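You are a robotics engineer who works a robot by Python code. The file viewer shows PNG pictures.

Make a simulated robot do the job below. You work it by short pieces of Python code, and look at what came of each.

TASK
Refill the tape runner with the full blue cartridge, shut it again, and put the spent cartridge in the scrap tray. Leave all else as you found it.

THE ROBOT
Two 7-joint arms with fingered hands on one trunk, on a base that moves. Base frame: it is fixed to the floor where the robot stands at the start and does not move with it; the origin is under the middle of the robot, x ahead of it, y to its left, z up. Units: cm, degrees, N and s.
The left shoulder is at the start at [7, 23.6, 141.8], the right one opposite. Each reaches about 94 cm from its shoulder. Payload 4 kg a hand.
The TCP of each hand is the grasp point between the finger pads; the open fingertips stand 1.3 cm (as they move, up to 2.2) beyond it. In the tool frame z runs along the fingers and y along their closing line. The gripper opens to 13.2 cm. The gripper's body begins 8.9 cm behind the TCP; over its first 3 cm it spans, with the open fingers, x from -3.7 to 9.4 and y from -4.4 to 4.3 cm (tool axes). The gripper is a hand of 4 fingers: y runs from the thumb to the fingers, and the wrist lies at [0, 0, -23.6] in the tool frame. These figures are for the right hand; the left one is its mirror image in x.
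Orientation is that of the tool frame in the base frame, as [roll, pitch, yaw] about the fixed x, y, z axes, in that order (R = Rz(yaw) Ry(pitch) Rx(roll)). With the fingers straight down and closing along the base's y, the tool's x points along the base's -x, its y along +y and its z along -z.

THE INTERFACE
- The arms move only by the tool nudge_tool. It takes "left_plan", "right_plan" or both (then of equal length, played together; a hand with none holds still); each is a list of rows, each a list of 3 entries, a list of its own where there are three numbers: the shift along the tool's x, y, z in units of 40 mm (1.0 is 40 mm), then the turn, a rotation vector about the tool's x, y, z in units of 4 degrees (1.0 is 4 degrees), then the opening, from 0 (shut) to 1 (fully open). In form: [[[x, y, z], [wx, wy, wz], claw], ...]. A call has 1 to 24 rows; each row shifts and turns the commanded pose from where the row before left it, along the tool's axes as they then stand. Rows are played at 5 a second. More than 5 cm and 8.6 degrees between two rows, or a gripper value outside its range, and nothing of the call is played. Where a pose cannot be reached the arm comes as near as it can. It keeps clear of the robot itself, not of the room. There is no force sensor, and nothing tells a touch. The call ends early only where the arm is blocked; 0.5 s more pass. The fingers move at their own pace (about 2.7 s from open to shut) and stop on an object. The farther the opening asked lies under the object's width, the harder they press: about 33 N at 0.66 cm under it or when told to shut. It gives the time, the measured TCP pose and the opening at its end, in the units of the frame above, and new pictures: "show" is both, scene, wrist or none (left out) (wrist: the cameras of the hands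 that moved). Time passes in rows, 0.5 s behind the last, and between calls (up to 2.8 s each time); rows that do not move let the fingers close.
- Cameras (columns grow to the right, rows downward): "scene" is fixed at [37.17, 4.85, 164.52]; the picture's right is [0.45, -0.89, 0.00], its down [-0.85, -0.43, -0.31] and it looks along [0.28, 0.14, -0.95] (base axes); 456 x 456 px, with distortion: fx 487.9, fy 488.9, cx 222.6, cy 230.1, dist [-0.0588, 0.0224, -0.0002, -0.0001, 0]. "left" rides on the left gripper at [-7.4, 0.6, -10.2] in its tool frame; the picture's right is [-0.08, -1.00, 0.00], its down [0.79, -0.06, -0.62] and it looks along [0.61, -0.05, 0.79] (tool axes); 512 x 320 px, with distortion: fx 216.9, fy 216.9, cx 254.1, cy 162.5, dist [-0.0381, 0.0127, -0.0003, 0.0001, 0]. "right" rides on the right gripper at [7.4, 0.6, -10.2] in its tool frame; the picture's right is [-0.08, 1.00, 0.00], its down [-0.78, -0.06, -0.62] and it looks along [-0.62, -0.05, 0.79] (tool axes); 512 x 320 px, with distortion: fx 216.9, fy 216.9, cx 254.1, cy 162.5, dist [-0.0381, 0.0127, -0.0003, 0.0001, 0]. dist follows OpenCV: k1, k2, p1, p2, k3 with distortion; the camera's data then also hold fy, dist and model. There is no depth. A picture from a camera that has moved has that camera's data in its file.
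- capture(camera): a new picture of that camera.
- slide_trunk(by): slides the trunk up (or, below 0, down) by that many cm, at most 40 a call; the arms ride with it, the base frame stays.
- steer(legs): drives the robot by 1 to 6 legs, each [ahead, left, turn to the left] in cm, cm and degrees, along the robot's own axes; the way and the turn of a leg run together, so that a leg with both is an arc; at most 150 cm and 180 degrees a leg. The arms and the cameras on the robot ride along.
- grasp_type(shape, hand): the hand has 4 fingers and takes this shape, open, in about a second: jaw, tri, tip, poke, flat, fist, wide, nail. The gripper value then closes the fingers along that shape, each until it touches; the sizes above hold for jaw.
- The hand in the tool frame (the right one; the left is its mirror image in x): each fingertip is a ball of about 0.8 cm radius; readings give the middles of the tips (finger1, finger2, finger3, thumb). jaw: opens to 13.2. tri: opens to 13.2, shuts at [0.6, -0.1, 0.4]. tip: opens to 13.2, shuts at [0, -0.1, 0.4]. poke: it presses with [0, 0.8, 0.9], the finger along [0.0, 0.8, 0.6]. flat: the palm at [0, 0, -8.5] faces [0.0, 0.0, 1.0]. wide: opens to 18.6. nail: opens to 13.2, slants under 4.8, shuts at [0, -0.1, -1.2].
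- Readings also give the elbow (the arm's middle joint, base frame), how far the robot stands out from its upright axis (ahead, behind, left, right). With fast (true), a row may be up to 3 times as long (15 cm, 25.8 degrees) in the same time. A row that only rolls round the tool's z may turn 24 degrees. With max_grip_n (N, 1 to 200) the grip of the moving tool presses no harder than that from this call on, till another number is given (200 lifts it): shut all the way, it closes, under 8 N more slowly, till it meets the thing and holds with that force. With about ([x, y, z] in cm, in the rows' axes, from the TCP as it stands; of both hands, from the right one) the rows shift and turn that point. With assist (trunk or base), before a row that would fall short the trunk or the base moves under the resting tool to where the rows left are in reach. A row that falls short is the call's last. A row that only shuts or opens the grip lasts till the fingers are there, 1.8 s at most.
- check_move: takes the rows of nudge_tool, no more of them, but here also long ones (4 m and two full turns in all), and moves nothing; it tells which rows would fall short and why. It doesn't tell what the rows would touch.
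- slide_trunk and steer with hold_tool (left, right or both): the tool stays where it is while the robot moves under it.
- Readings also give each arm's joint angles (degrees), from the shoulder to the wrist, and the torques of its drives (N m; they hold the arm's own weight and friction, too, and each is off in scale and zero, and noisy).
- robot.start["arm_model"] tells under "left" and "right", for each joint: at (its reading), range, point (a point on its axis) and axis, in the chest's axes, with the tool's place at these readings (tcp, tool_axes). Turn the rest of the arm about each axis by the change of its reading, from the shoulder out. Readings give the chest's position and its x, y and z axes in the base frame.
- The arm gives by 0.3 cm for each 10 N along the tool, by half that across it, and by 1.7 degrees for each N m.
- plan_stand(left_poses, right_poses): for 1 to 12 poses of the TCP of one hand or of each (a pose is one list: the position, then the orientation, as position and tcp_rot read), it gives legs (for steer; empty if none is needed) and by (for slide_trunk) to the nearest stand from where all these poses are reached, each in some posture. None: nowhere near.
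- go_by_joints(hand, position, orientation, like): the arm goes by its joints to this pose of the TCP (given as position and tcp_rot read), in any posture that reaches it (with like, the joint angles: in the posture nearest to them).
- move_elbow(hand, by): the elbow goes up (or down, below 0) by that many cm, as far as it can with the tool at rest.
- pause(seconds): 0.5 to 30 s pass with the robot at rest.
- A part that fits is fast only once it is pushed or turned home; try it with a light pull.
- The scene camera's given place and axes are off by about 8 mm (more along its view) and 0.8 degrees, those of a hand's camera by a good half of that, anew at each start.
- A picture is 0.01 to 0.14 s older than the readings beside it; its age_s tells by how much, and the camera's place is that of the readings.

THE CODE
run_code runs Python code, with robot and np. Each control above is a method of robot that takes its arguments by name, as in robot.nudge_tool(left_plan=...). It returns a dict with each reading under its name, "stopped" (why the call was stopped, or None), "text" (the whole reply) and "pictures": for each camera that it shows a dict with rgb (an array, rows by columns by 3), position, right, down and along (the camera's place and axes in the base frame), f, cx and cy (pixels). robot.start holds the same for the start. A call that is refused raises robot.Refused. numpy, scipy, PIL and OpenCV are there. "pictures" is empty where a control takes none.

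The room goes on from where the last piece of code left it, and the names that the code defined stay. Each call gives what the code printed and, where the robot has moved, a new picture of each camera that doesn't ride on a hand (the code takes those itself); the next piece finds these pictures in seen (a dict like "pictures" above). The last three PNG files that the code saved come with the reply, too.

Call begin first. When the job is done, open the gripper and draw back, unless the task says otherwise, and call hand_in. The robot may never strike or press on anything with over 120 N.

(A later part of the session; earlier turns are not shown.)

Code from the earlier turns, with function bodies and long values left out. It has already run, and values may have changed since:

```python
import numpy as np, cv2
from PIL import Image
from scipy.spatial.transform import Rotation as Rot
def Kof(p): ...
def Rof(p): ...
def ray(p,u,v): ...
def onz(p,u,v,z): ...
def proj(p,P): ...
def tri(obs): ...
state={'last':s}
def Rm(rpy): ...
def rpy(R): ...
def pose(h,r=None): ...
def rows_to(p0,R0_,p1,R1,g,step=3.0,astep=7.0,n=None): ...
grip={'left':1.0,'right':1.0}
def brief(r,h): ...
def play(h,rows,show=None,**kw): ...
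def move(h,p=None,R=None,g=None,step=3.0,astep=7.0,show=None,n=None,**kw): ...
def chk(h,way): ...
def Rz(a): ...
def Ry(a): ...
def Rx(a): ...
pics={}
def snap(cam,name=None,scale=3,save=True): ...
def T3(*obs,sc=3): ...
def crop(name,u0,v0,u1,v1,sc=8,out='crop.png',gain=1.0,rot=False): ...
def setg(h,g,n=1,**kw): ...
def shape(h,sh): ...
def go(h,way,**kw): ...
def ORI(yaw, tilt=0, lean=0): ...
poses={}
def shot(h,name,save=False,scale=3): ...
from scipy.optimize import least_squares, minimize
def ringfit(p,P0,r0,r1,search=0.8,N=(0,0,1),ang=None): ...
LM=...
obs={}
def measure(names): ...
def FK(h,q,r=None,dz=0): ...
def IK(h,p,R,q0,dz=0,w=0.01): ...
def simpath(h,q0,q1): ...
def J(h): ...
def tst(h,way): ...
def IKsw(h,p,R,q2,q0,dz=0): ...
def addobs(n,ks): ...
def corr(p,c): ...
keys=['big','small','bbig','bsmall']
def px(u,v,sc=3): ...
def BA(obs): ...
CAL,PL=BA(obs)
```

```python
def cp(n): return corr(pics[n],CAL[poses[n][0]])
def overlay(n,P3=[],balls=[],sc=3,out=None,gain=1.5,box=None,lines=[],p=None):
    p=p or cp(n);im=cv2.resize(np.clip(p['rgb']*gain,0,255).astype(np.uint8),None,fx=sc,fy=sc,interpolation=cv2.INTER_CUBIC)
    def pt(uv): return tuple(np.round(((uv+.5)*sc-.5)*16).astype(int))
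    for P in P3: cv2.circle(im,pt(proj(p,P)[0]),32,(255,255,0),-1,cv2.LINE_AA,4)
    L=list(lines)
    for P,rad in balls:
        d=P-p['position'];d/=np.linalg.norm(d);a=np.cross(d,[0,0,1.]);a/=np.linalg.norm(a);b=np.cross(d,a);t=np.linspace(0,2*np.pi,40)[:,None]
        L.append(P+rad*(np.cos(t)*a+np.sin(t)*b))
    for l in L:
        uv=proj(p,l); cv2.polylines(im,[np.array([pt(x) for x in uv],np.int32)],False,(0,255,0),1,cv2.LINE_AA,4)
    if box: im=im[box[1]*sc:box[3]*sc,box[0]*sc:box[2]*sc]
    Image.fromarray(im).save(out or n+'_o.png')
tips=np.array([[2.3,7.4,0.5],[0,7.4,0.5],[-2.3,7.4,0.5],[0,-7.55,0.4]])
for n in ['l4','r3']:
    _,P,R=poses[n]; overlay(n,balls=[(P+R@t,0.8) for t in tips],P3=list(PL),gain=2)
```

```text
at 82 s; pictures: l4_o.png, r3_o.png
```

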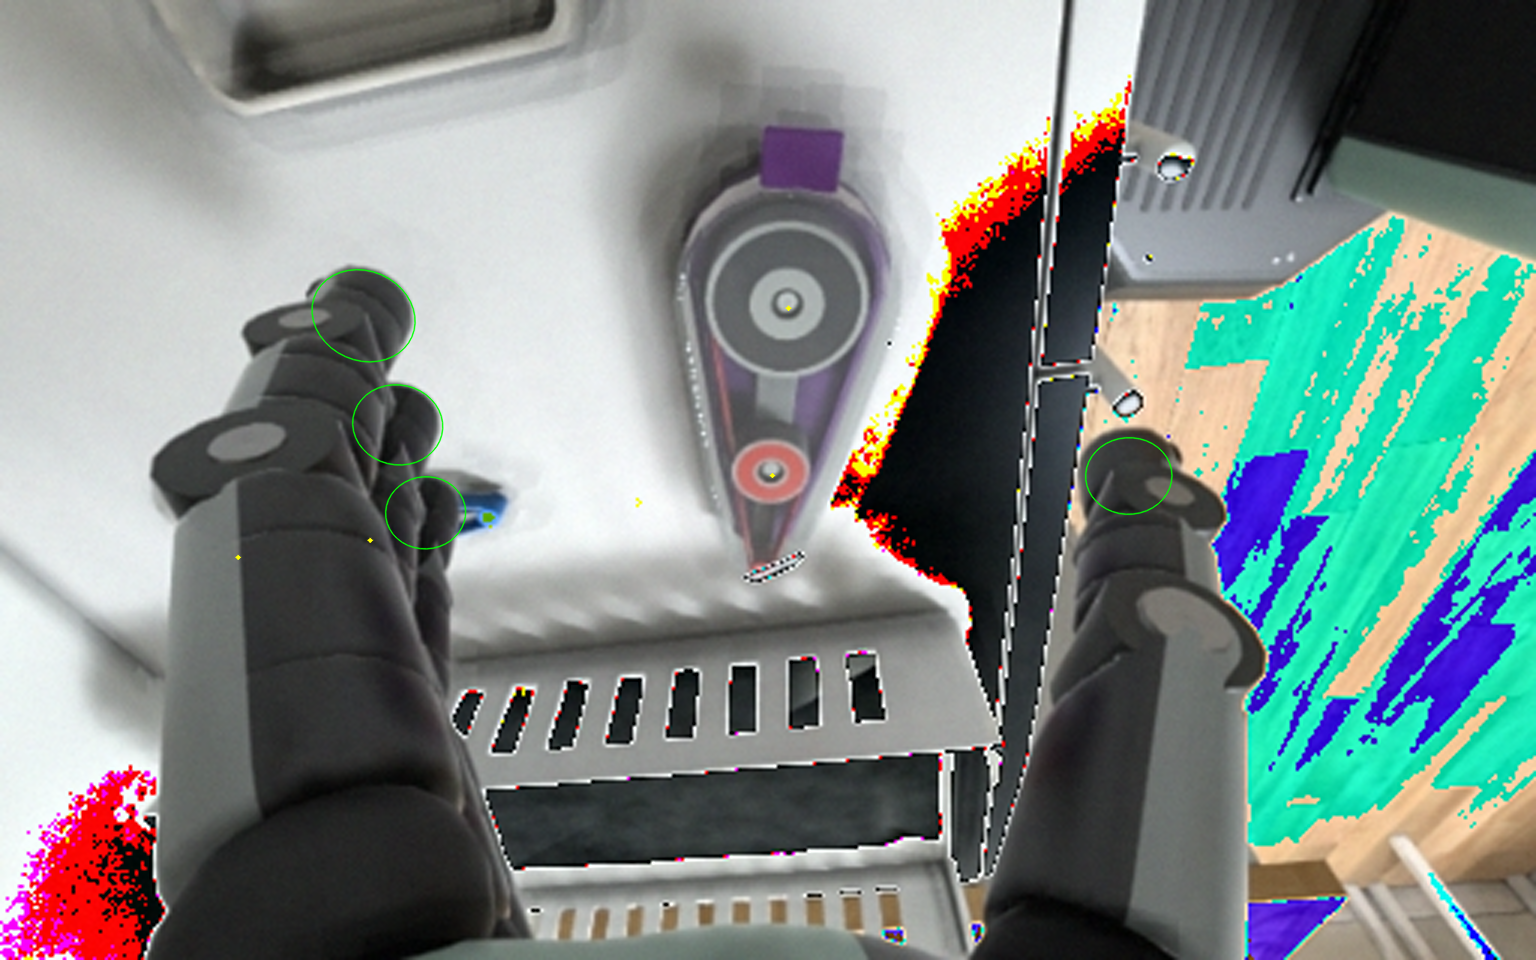

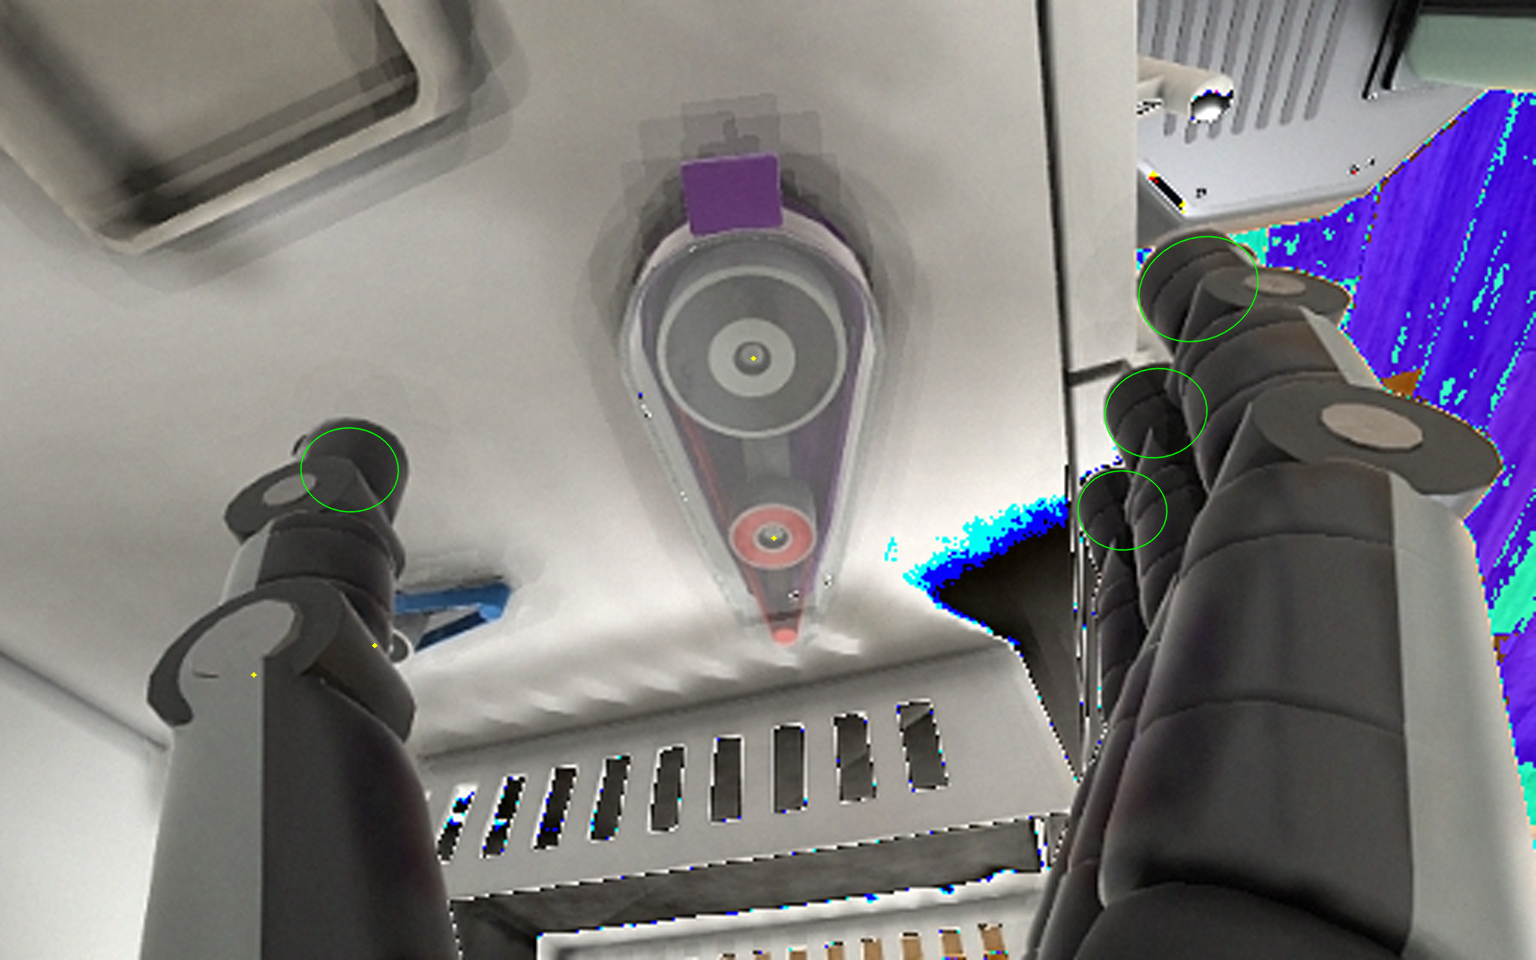

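```python
def overlay(n,P3=[],balls=[],sc=3,out=None,gain=1.5,box=None,lines=[],p=None,rot=False):
    p=p or cp(n);im=cv2.resize(np.clip(p['rgb'].astype(float)*gain,0,255).astype(np.uint8),None,fx=sc,fy=sc,interpolation=cv2.INTER_CUBIC)
    def pt(uv): return tuple(int(x) for x in np.round(((uv+.5)*sc-.5)*16))
    for P in P3: cv2.circle(im,pt(proj(p,P)[0]),32,(255,255,0),-1,cv2.LINE_AA,4)
    L=list(lines)
    for P,rad in balls:
        d=P-p['position'];d/=np.linalg.norm(d);a=np.cross(d,[0,0,1.]);a/=np.linalg.norm(a);b=np.cross(d,a);t=np.linspace(0,2*np.pi,40)[:,None]
        L.append(P+rad*(np.cos(t)*a+np.sin(t)*b))
    for l in L:
        uv=proj(p,l); cv2.polylines(im,[np.array([pt(x) for x in uv],np.int32)],False,(0,255,0),1,cv2.LINE_AA,4)
    if box: im=im[box[1]*sc:box[3]*sc,box[0]*sc:box[2]*sc]
    if rot: im=im[::-1,::-1]
    Image.fromarray(im).save(out or n+'_o.png')
def circ(P,r,z=None):
    t=np.linspace(0,2*np.pi,60);P=np.array(P,float)
    return np.c_[P[0]+r*np.cos(t),P[1]+r*np.sin(t),np.full(60,P[2] if z is None else z)]
p=cp('b2')
for nm,y,x in [('bottom',467,62.65),('shoulder',378,62.65),('lip',322,62.9),('lidtop',212,62.65)]:
    o,d=ray(p,370-960/7-.5,165-y/7-.5);print(nm,o+d*(x-o[0])/d[0])
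def TC(*ob,sc=3): return tri([(cp(n),*px(u,v,sc)) for n,u,v in ob])
print('tab',TC(('a1',860,547),('a2',853,712),('a3',879,531),('b1',561,447),('b2',541,433)))
print('tab c1',TC(('a1',865,506),('a2',859,671),('a3',885,476),('r3',683,163),('l4',763,127)))
print('tip',TC(('a1',533,478),('a2',526,639),('a3',441,434),('r3',785,637)))
print('tray',TC(('a1',893,232),('a2',892,385),('a3',927,108)),TC(('a1',912,416),('a2',908,577),('a3',948,360)),TC(('a1',1213,213),('a2',1215,368),('a3',1350,92)),TC(('a1',1226,391),('a3',1362,332)))
B=PL[0]
overlay('b2',lines=[circ(B,2.85,z) for z in (79.6,80.6,82.9)]+[circ(B,2.15)],sc=7,box=(170,85,370,165),rot=True,gain=2)
overlay('a3',lines=[circ(B,2.85,82.9),circ(B,2.15),circ(B,0.4),circ(PL[1],1.2)],sc=8,box=(135,110,315,205),gain=1.6)
```

```text
bottom [62.65 10.4  80.06]
shoulder [62.65 10.37 80.98]
lip [62.9  10.31 81.46]
lidtop [62.65 10.31 82.66]
tab (array([64.33,  5.97, 82.56]), [0.11, 0.04, 0.09, 0.08, 0.09])
tab c1 (array([66.03,  5.82, 82.41]), [0.06, 0.04, 0.11, 0.09, 0.03])
tip (array([66.46, 19.96, 82.07]), [0.14, 0.07, 0.14, 0.07])
tray (array([78.34,  5.05, 81.68]), [0.13, 0.06, 0.09]) (array([70.09,  3.8 , 81.7 ]), [0.02, 0.02, 0.02]) (array([80.2 , -9.42, 82.06]), [0.08, 0.08, 0.02]) (array([ 72.26, -10.91,  81.53]), [0.03, 0.03])
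at 82 s; pictures: b2_o.png, a3_o.png
```

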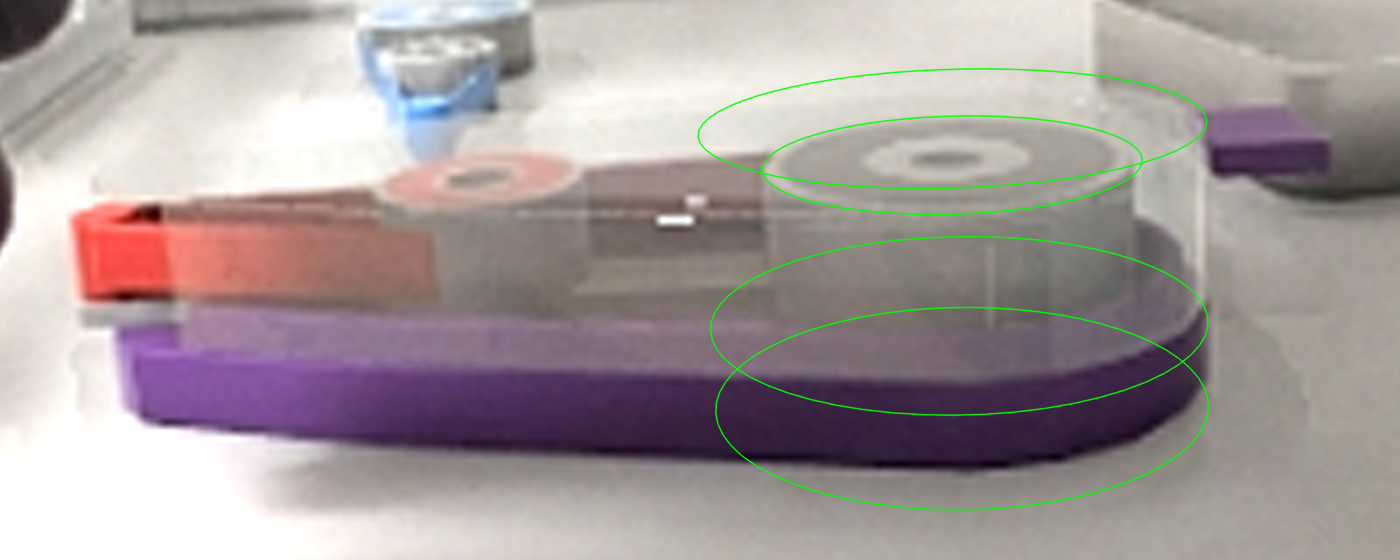

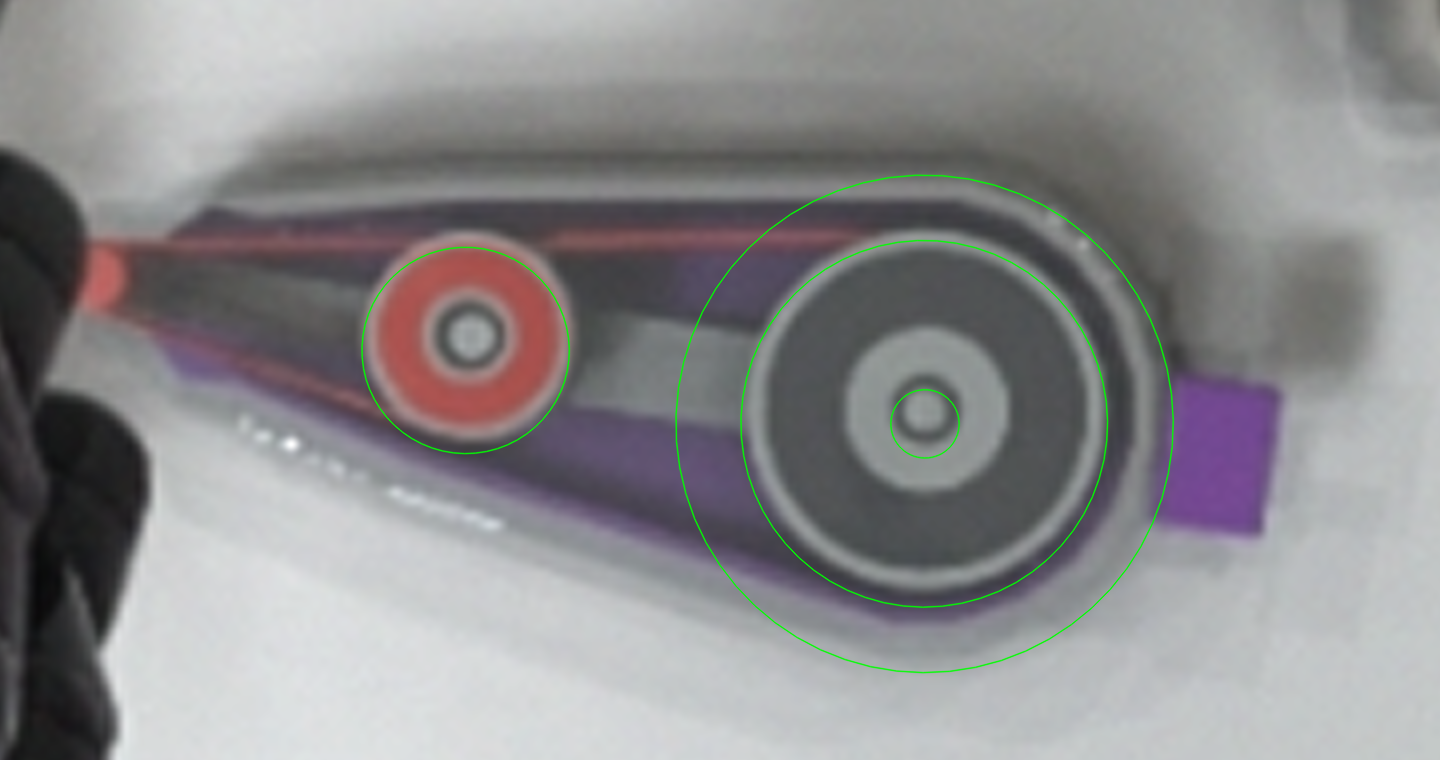

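```python
HD=np.degrees(np.arctan2(*(PL[1]-PL[0])[[1,0]]));AX=np.array([np.cos(np.radians(HD)),np.sin(np.radians(HD)),0]);print(HD)
def settle(h,p,R,n=3,tol=0.06,atol=0.25,**kw):
    p=np.array(p,float)
    for i in range(n):
        p0,R0_=pose(h)
        if np.linalg.norm(p-p0)<tol*1.7 and np.degrees(Rot.from_matrix(R0_.T@R).magnitude())<atol*1.7: break
        move(h,p,R,**kw)
    return state['last']
PG=PL[0]+0.3*AX;PG[2]=82.45;OG=ORI(HD,0)
setg('right',0.62)
go('right',[(PG+[0,0,2],OG)],step=1.5); go('right',[(PG,OG)],step=0.7); settle('right',PG,OG); J('right')
shot('right','r4',True,3)
for k in (0,1): print(ringfit(cp('r4'),PL[k],0.5,[2.1,1.15][k],0.4))
```

```text
84.64964847572081
right g 0.62 w 7.97 [[2.37, 4.82, 0.56], [0.07, 4.82, 0.54], [-2.38, 4.83, 0.52], [0.01, -5.13, 0.33]] [65.6, 10.07, 85.95] None
t 84.7 right [65.47, 10.2, 84.54] [-179.9, -0.1, -95.1] w 7.92 stop None
t 85.8 right [65.5, 10.32, 82.38] [-179.9, -0.3, -95.1] w 7.92 stop None
   joints [24.9, -3.7, -31.2, 57.2, -44.9, -76.5, -100.6] elbow [39.16, -9.37, 115.51]
(array([246.8, 146.2]), array([65.44, 10.04, 82.43]), np.float64(0.17686931675405843))
(array([254.52, 211.97]), array([65.96, 15.39, 82.41]), np.float64(0.6147731168542199))
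at 86 s; pictures: scene, r4.png
```

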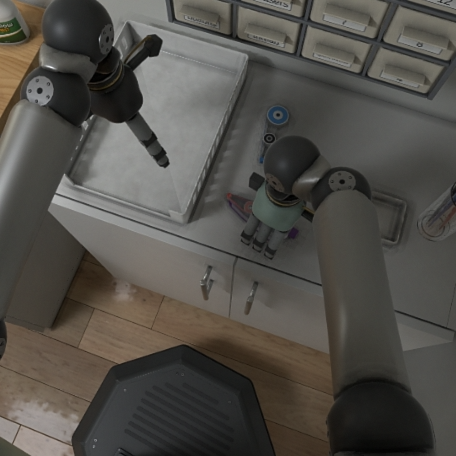

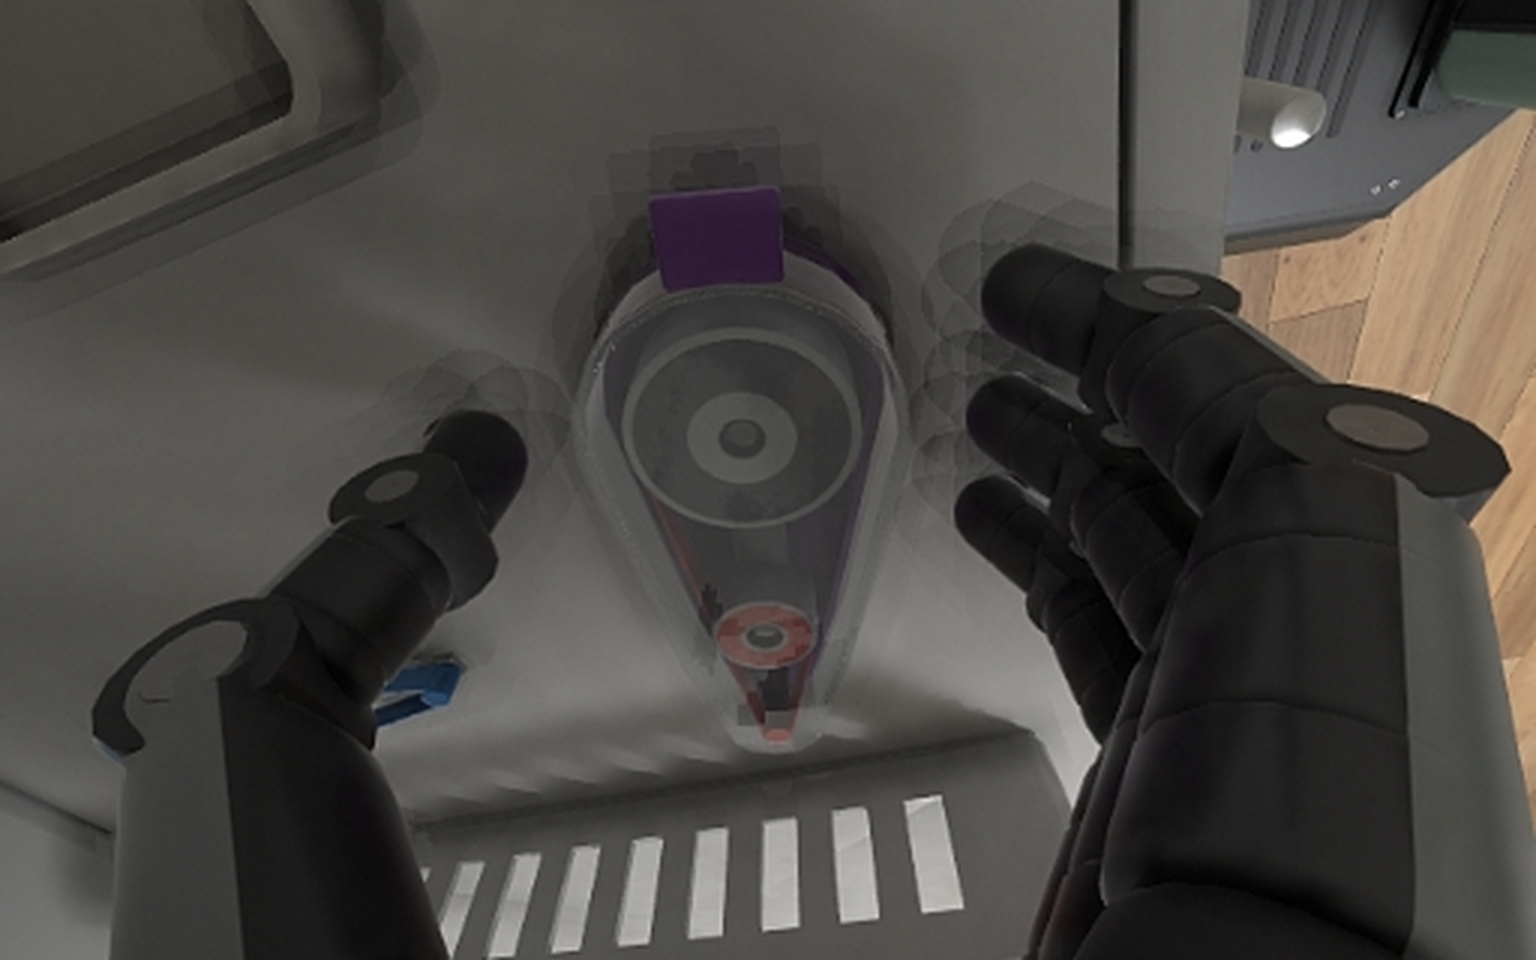

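```python
setg('right',0.5); setg('right',0.0,n=3,max_grip_n=10)
shot('right','r5',True,3); print(state['last']['text'])
for k in (0,1): print(ringfit(cp('r5'),PL[k],0.5,[2.1,1.15][k],0.4))
```

```text
right g 0.5 w 6.49 [[2.29, 4.06, 0.48], [0.04, 4.06, 0.48], [-2.33, 4.09, 0.47], [-0.04, -4.24, 0.31]] [65.53, 10.36, 82.42] None
right g 0.0 w 5.11 [[2.31, 2.9, 0.5], [-0.01, 3.55, 0.49], [-2.32, 3.05, 0.55], [-0.03, -3.63, 0.28]] [65.53, 10.36, 82.4] None
time: 88.6
left_position: [64.16, 36.25, 96.93]
left_tcp_rot: [-180.0, 4.8, 160.1]
left_gripper_width: 13.21
left_shape: jaw
left_fingertips: [[-2.21, 7.42, 0.64], [-0.02, 7.36, 0.49], [2.27, 7.42, 0.61], [0.02, -7.6, 0.39]]
left_joint angles: [3.5, -1.2, 5.1, 106.6, 1.9, -105.3, 63.3]
left_joint torques: [12.88, -0.68, 1.59, 8.33, 0.1, -0.17, 0.02]
left_elbow: [27.0, 33.12, 111.45]
right_position: [65.53, 10.36, 82.4]
right_tcp_rot: [180.0, -0.2, -95.4]
right_gripper_width: 5.11
right_shape: jaw
right_fingertips: [[2.31, 2.9, 0.5], [-0.01, 3.55, 0.49], [-2.32, 3.05, 0.55], [-0.03, -3.63, 0.28]]
right_joint angles: [24.9, -3.8, -31.1, 57.0, -44.7, -76.6, -100.4]
right_joint torques: [14.22, -5.49, 2.71, 7.84, 0.0, 0.12, 0.18]
right_elbow: [39.16, -9.37, 115.51]
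right joints allow a turn about the tool's z of: [70.0, -170.0]
trunk travel left (down, up): [-93.8, 0.2]
robot x, y, heading: [15.08, 10.3, -0.2]
stands out: [58.1, 28.8, 34.9, 29.8]
chest position: [15.47, 10.21, 145.81]
chest axes: [[1.0, 0.0011, -0.0029], [-0.0011, 1.0, -0.0006], [0.0029, 0.0006, 1.0]]
(array([246.07, 145.42]), array([65.68,  9.95, 82.43]), np.float64(0.17754265559427218))
(array([254.02, 211.38]), array([66.22, 15.32, 82.41]), np.float64(0.5986873663620977))
at 89 s; pictures: scene, r5.png
```

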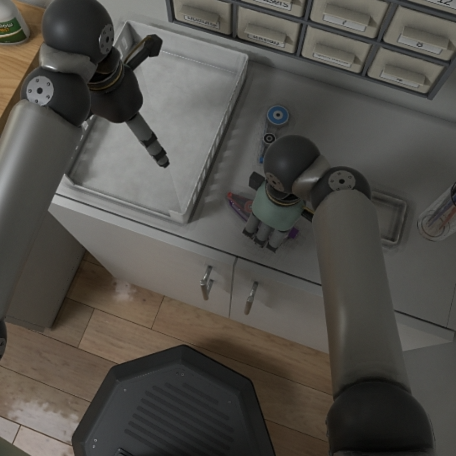

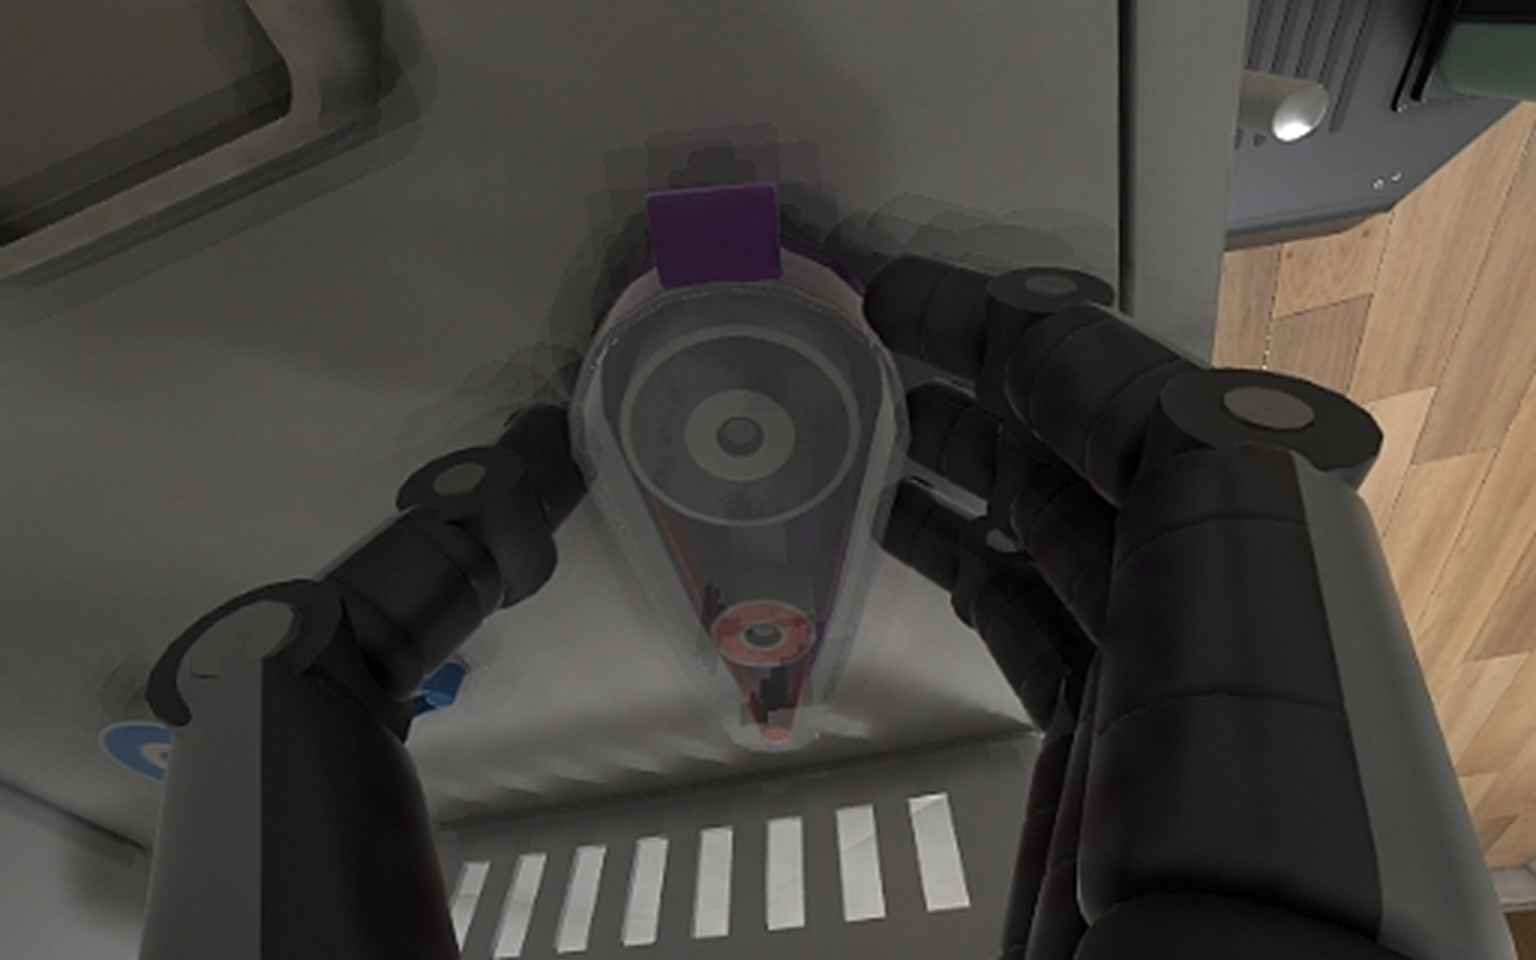

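```python
def rel(h,d=(0,0,0),w=(0,0,0),n=1,g=None,**kw):
    # shift d (cm) and turn w (deg) in tool axes
    if g is not None: grip[h]=g
    return play(h,[[(np.array(d,float)/4/n).tolist(),(np.array(w,float)/4/n).tolist(),float(grip[h])]]*n,**kw)
rel('right',(0,0,-0.6),n=3)
shot('right','r6',True,3)
```

```text
t 89.5 right [65.42, 10.43, 82.87] [180.0, -0.2, -95.4] w 4.9 stop None
at 90 s; pictures: scene, r6.png
```

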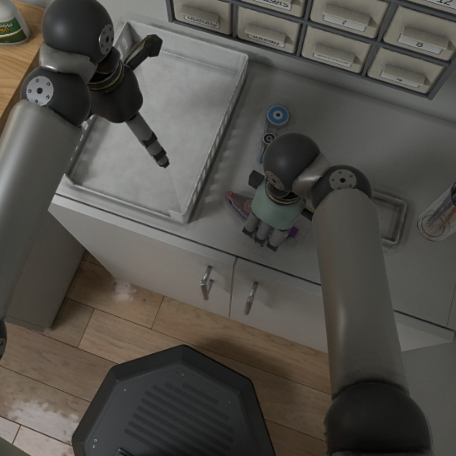

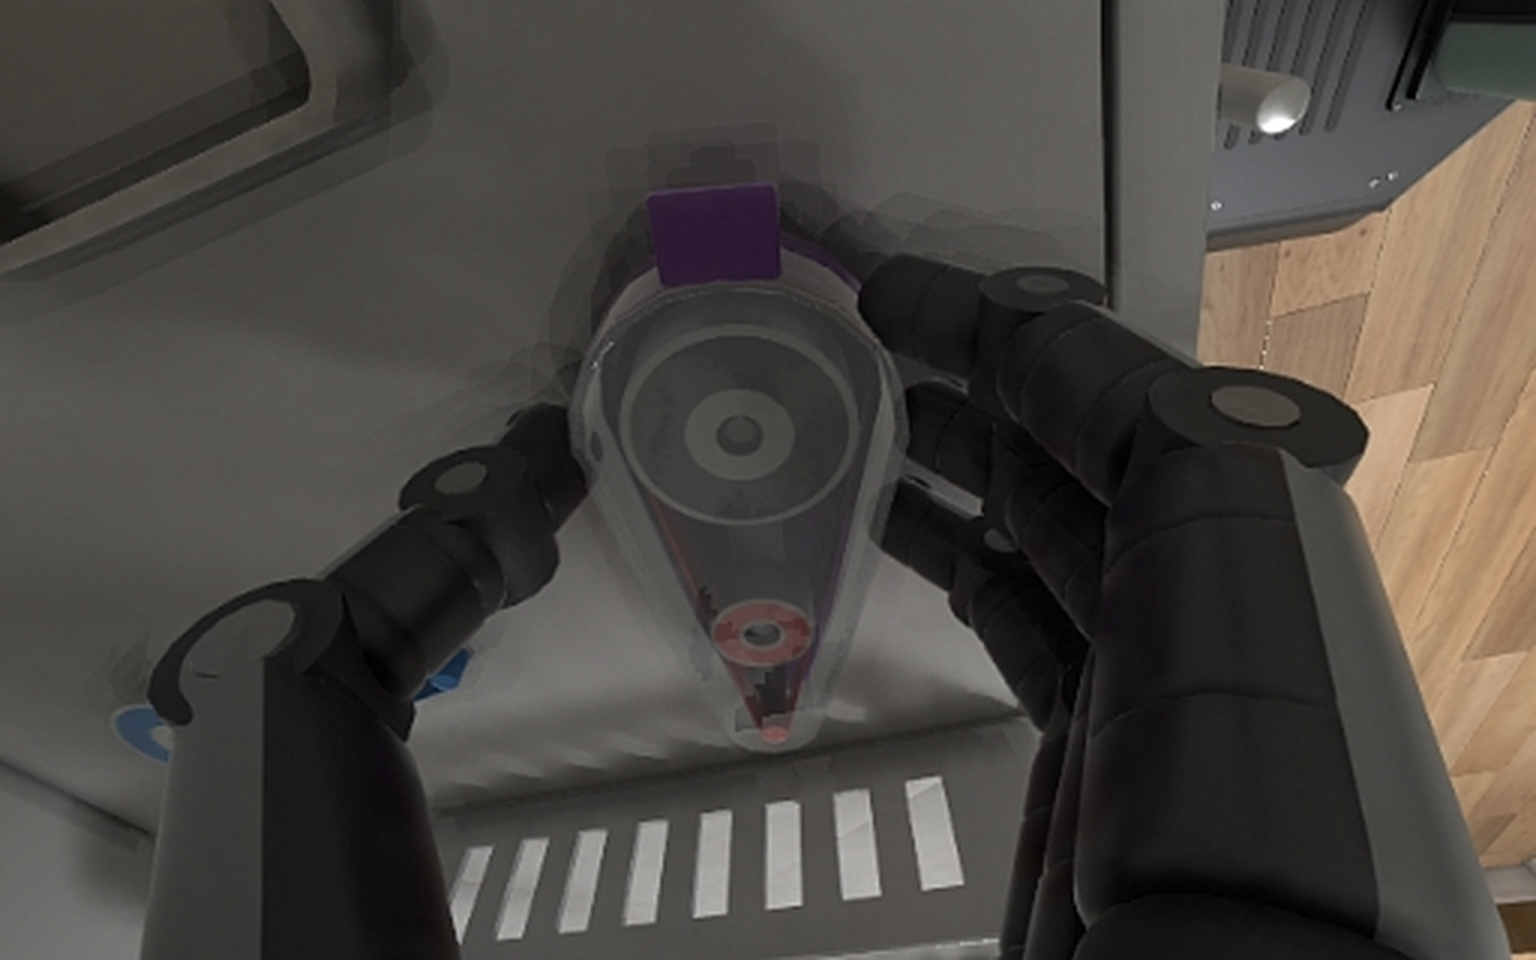

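```python
P1=np.array([64.6,5.3,82.42])
go('right',[(P1+[0,0,0.6],OG)],step=1.5); go('right',[(P1,OG)],step=0.3); J('right')
shot('right','r7',True,2)
Bp=P1-0.33*AX
Ph=Bp+7.5*AX;Ph[2]=81.2;Oh=ORI(HD-180,35)
for q0_ in ([25,0,-40,70,-50,-70,70],[15,0,-30,95,40,-105,0],[45,15,-65,60,-65,-30,100],[10,15,-20,70,-60,-50,90]):
    q,e=IK('left',Ph,Oh,q0_);pts=FK('left',q)[2];print(q.round(0),round(e,2),'elbow',pts[3],'j5',pts[4],'wrist',pts[5])
tst('left',[([66,28,95],ORI(-55,15)),(Ph+[0,8,9],Oh),(Ph+[0,3,4],Oh),(Ph,Oh)])
```

```text
t 90.9 right [64.66, 5.09, 83.2] [179.8, 0.2, -95.6] w 4.9 stop None
t 91.7 right [64.49, 5.48, 82.38] [-179.5, 0.0, -95.0] w 4.9 stop None
   joints [20.5, 0.7, -26.2, 64.6, -51.2, -78.0, -99.7] elbow [36.62, -12.73, 114.41]
[ 27.   5. -16.  44. -66. -38.  64.] 0.03 elbow [ 40.19  35.86 116.19] j5 [ 65.04  33.19 103.16] wrist [ 66.51  25.93 100.58]
[ 17. -23.  31.  60. -16. -82. -12.] 0.05 elbow [ 34.37  21.59 115.56] j5 [ 58.94  25.93 102.43] wrist [ 66.56  25.92 100.57]
[ 38.  16. -58.  48. -58.  -6.  90.] 0.02 elbow [ 44.1   40.7  119.83] j5 [ 66.99  31.1  106.46] wrist [ 66.52  25.93 100.58]
[ 28.   7. -21.  44. -66. -34.  67.] 0.03 elbow [ 40.64  36.6  116.54] j5 [ 65.46  33.09 103.63] wrist [ 66.5   25.93 100.59]
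5 left hand would fall short: row 2, 3, 4, 5 (row 2: the arm would meet the robot's body; short by 2.2 cm and 10.0 degrees; another posture of the arm reaches the last pose; with assist the robot looks for a place from which the rows are in reach)
at 92 s; pictures: scene, r7.png
```

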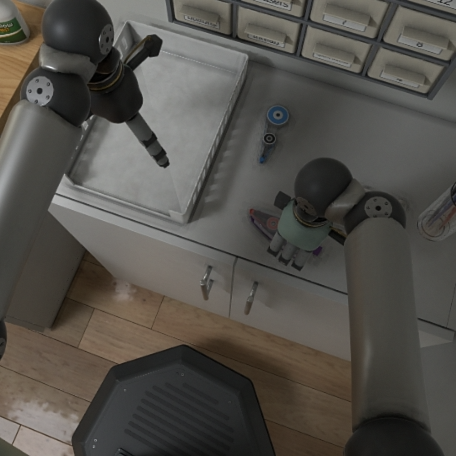

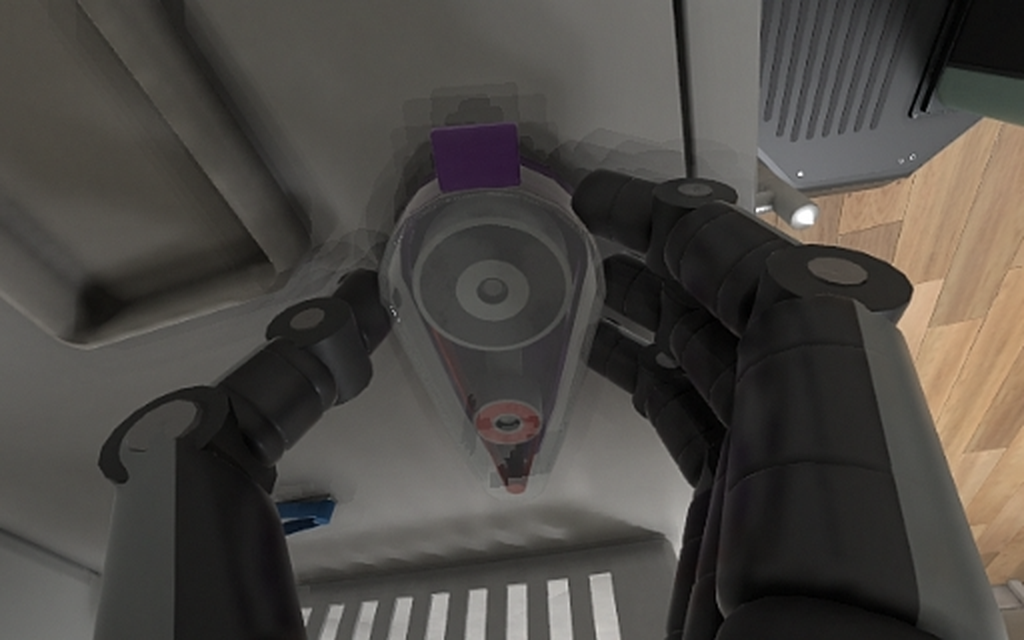

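```python
shape('left','nail')
for g in (0.36,0.3,0.22): setg('left',g)
shot('left','nail',True,3)
```

```text
left nail 13.21 [[-2.24, 10.1, -1.0], [-0.02, 7.36, 0.49], [2.34, 10.15, -1.1], [0.02, -7.6, 0.39]]
left g 0.36 w 4.89 [[-2.32, 10.11, -0.98], [-0.05, 3.21, -1.04], [2.26, 10.33, -1.18], [-0.04, -3.31, -1.26]] [64.23, 36.09, 97.02] None
left g 0.3 w 4.02 [[-2.29, 10.18, -1.17], [0.03, 2.82, -1.24], [2.24, 10.25, -1.17], [-0.01, -3.04, -1.21]] [64.22, 36.1, 97.02] None
left g 0.22 w 2.64 [[-2.31, 9.93, -0.86], [0.0, 2.18, -1.09], [2.2, 9.79, -0.8], [0.0, -2.35, -1.19]] [64.22, 36.1, 97.02] None
at 98 s; pictures: scene, nail.png
```

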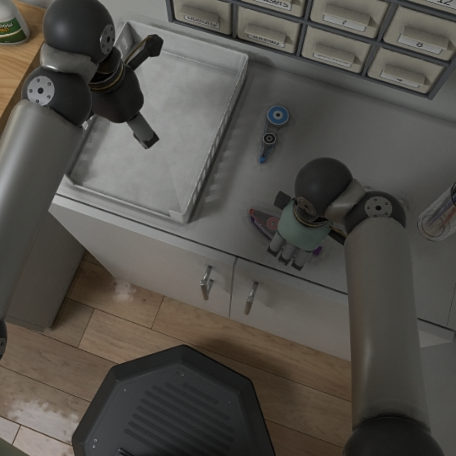

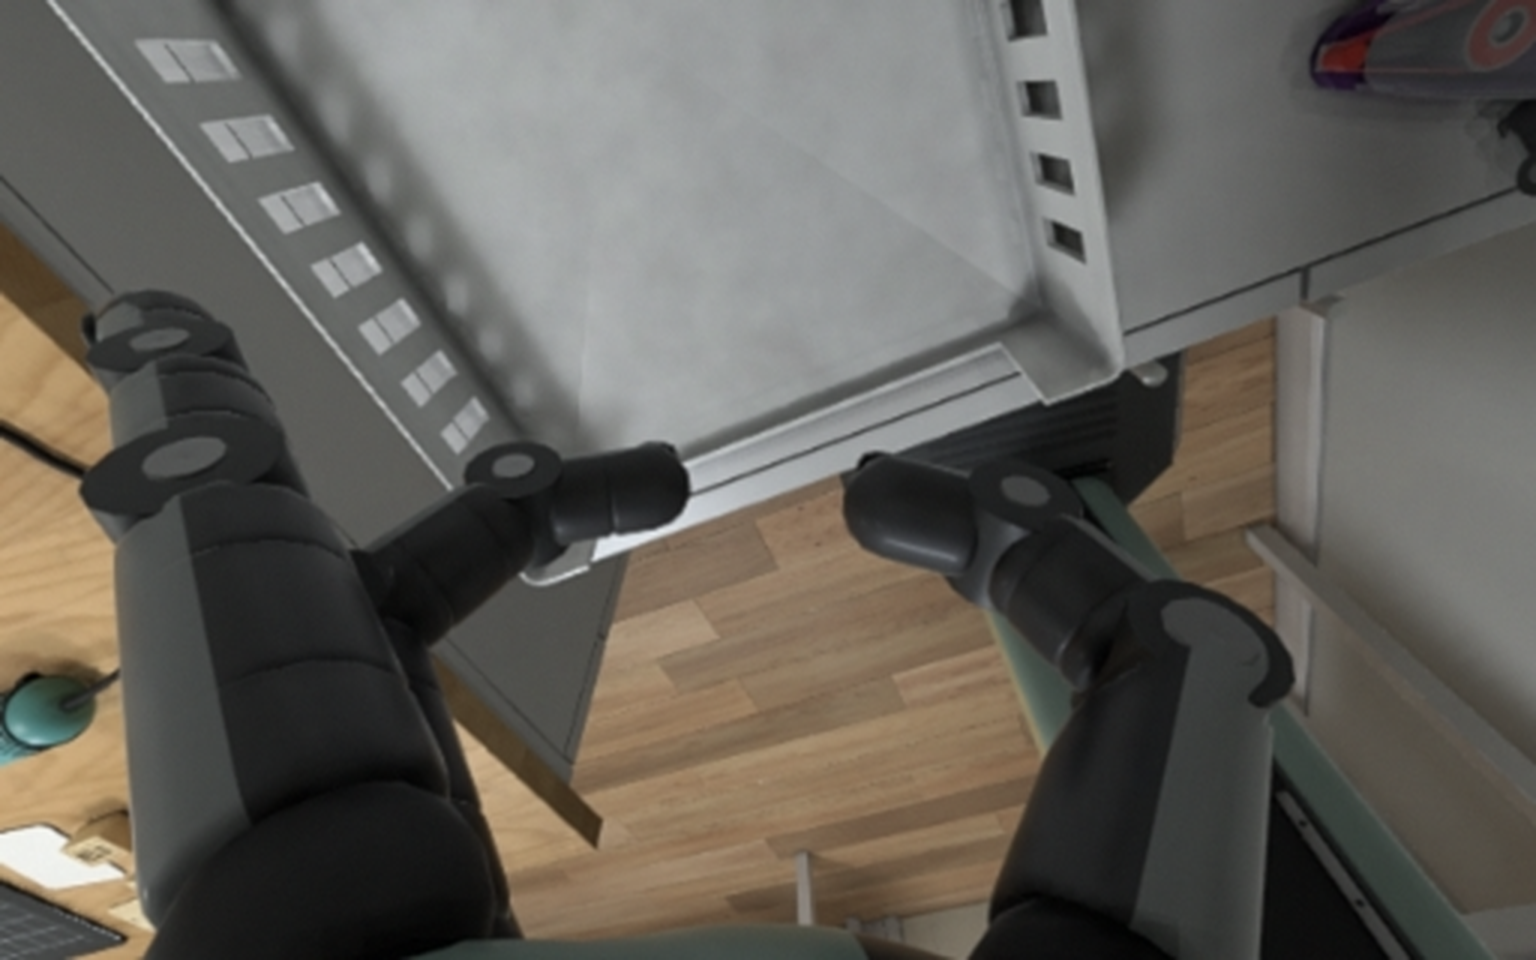

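```python
shape('left','tip'); setg('left',0.45)
Oh=ORI(HD-180,33)
tst('left',[([72,28,95],ORI(-30,30)),([68,23,92],ORI(-60,33)),(Ph+[0,6,8],Oh),(Ph+[0,3,4],Oh),(Ph,Oh)])
r=go('left',[([72,28,95],ORI(-30,30))]);J('left')
r=robot.move_elbow(hand='left',by=5); state['last']=r; brief(r,'left');J('left')
tst('left',[([68,23,92],ORI(-60,33)),(Ph+[0,6,8],Oh),(Ph+[0,3,4],Oh),(Ph,Oh)])
```

```text
left tip 13.06 [[-2.28, 10.11, -1.11], [-0.04, 7.24, 0.54], [2.28, 10.33, -1.17], [-0.03, -7.17, 0.48]]
left g 0.45 w 5.89 [[-2.26, 10.08, -1.0], [0.0, 3.78, 0.49], [2.28, 10.33, -1.17], [-0.02, -3.88, 0.43]] [64.23, 36.1, 97.02] None
5 left hand would fall short: row 1, 2, 3, 4, 5 (row 1: the arm would meet the robot's body; short by 5.8 cm and 14.0 degrees; another posture of the arm reaches the last pose; with assist the robot looks for a place from which the rows are in reach)
NOT MOVED: left hand would fall short: row 1 (row 1: the arm would meet the robot's body; short by 5.8 cm and 14.0 degrees; another posture of the arm reaches the last pose; with assist the robot looks for a place from which the rows are in reach)
left fingertips at the last pose, as now bent (base frame): [[78.2, 35.9, 97.0], [74.0, 31.1, 94.5], [74.8, 38.2, 94.9], [70.1, 24.5, 94.6]]
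   joints [3.6, -1.2, 4.9, 106.5, 1.9, -105.3, 63.4] elbow [27.36, 33.27, 111.7]
t 103.0 left [64.23, 36.14, 96.99] [179.9, 4.9, 160.1] w 5.94 stop None
   joints [12.0, 19.0, -25.4, 100.8, 69.8, -113.1, 26.8] elbow [31.48, 43.85, 113.94]
5 left hand would fall short: row 2, 3, 4, 5 (row 2: the arm would meet the robot's body; short by 6.9 cm and 23.0 degrees; another posture of the arm reaches the last pose; with assist the robot looks for a place from which the rows are in reach)
at 103 s; pictures: scene
```

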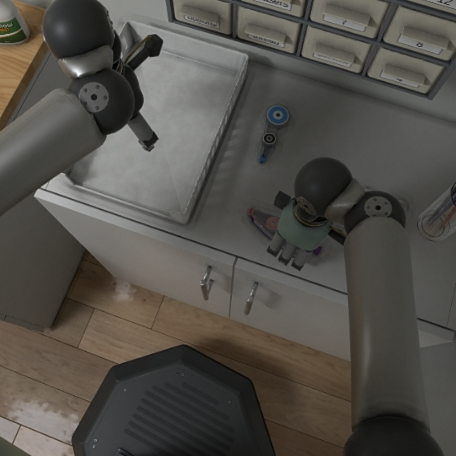

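```python
r=robot.move_elbow(hand='left',by=-3); state['last']=r; J('left')
r=go('left',[([72,34,95],ORI(-5,25)),([73,28,94],ORI(-8,33))]);J('left')
if r:
    r=robot.move_elbow(hand='left',by=4); state['last']=r; brief(r,'left');J('left')
    tst('left',[([70,24,93],ORI(-50,33)),(Ph+[0,6,8],Oh),(Ph+[0,3,4],Oh),(Ph,Oh)])
```

```text
joints [3.8, 2.4, -0.3, 106.2, 15.1, -105.6, 56.1] elbow [27.8, 35.17, 111.47]
t 105.8 left [71.88, 33.98, 94.98] [-179.8, 25.0, 175.1] w 5.94 stop None
t 107.3 left [72.91, 28.02, 94.04] [179.8, 32.7, 171.8] w 5.94 stop None
   joints [-1.6, -5.6, -2.5, 101.0, 4.5, -66.7, 77.8] elbow [24.3, 30.09, 111.16]
t 109.0 left [73.02, 27.94, 94.08] [179.7, 33.1, 171.8] w 5.94 stop None
   joints [9.2, 26.3, -26.4, 100.1, -29.3, -60.8, 144.9] elbow [29.73, 47.55, 114.69]
6 every row is in reach
at 109 s; pictures: scene
```

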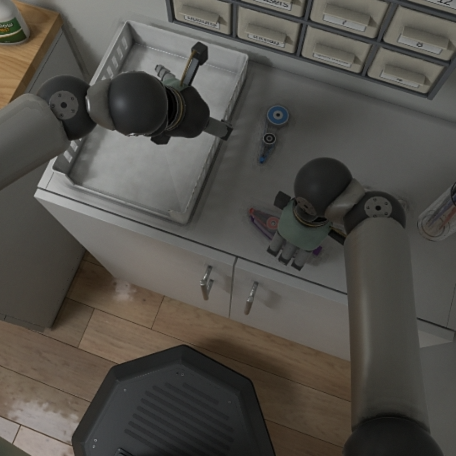

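```python
print('letter tray corner',TC(('l4',1000,748),('l3',1010,820),('r3',1065,815)))
r=go('left',[([70,24,93],ORI(-50,33)),(Ph+[0,6,8],Oh)]);J('left')
if r: r=go('left',[(Ph+[0,2.5,4],Oh)],step=1.5);J('left')
shot('left','h0',True,3); shot('right','r8',True,2)
```

```text
letter tray corner (array([58.83, 24.11, 86.6 ]), [0.46, 0.43, 0.04])
t 111.4 left [70.13, 24.08, 92.91] [-179.8, 32.7, 130.0] w 5.94 stop None
t 113.4 left [65.2, 18.39, 89.14] [179.5, 33.3, 84.6] w 5.94 stop None
   joints [30.6, 24.8, -38.5, 70.1, -74.0, -19.7, 96.0] elbow [40.41, 46.45, 119.41]
t 115.1 left [65.18, 14.89, 85.17] [-179.9, 33.0, 84.3] w 5.94 stop None
   joints [31.7, 19.1, -42.1, 60.6, -68.3, -20.2, 90.3] elbow [41.82, 43.23, 118.58]
at 115 s; pictures: scene, h0.png, r8.png
```

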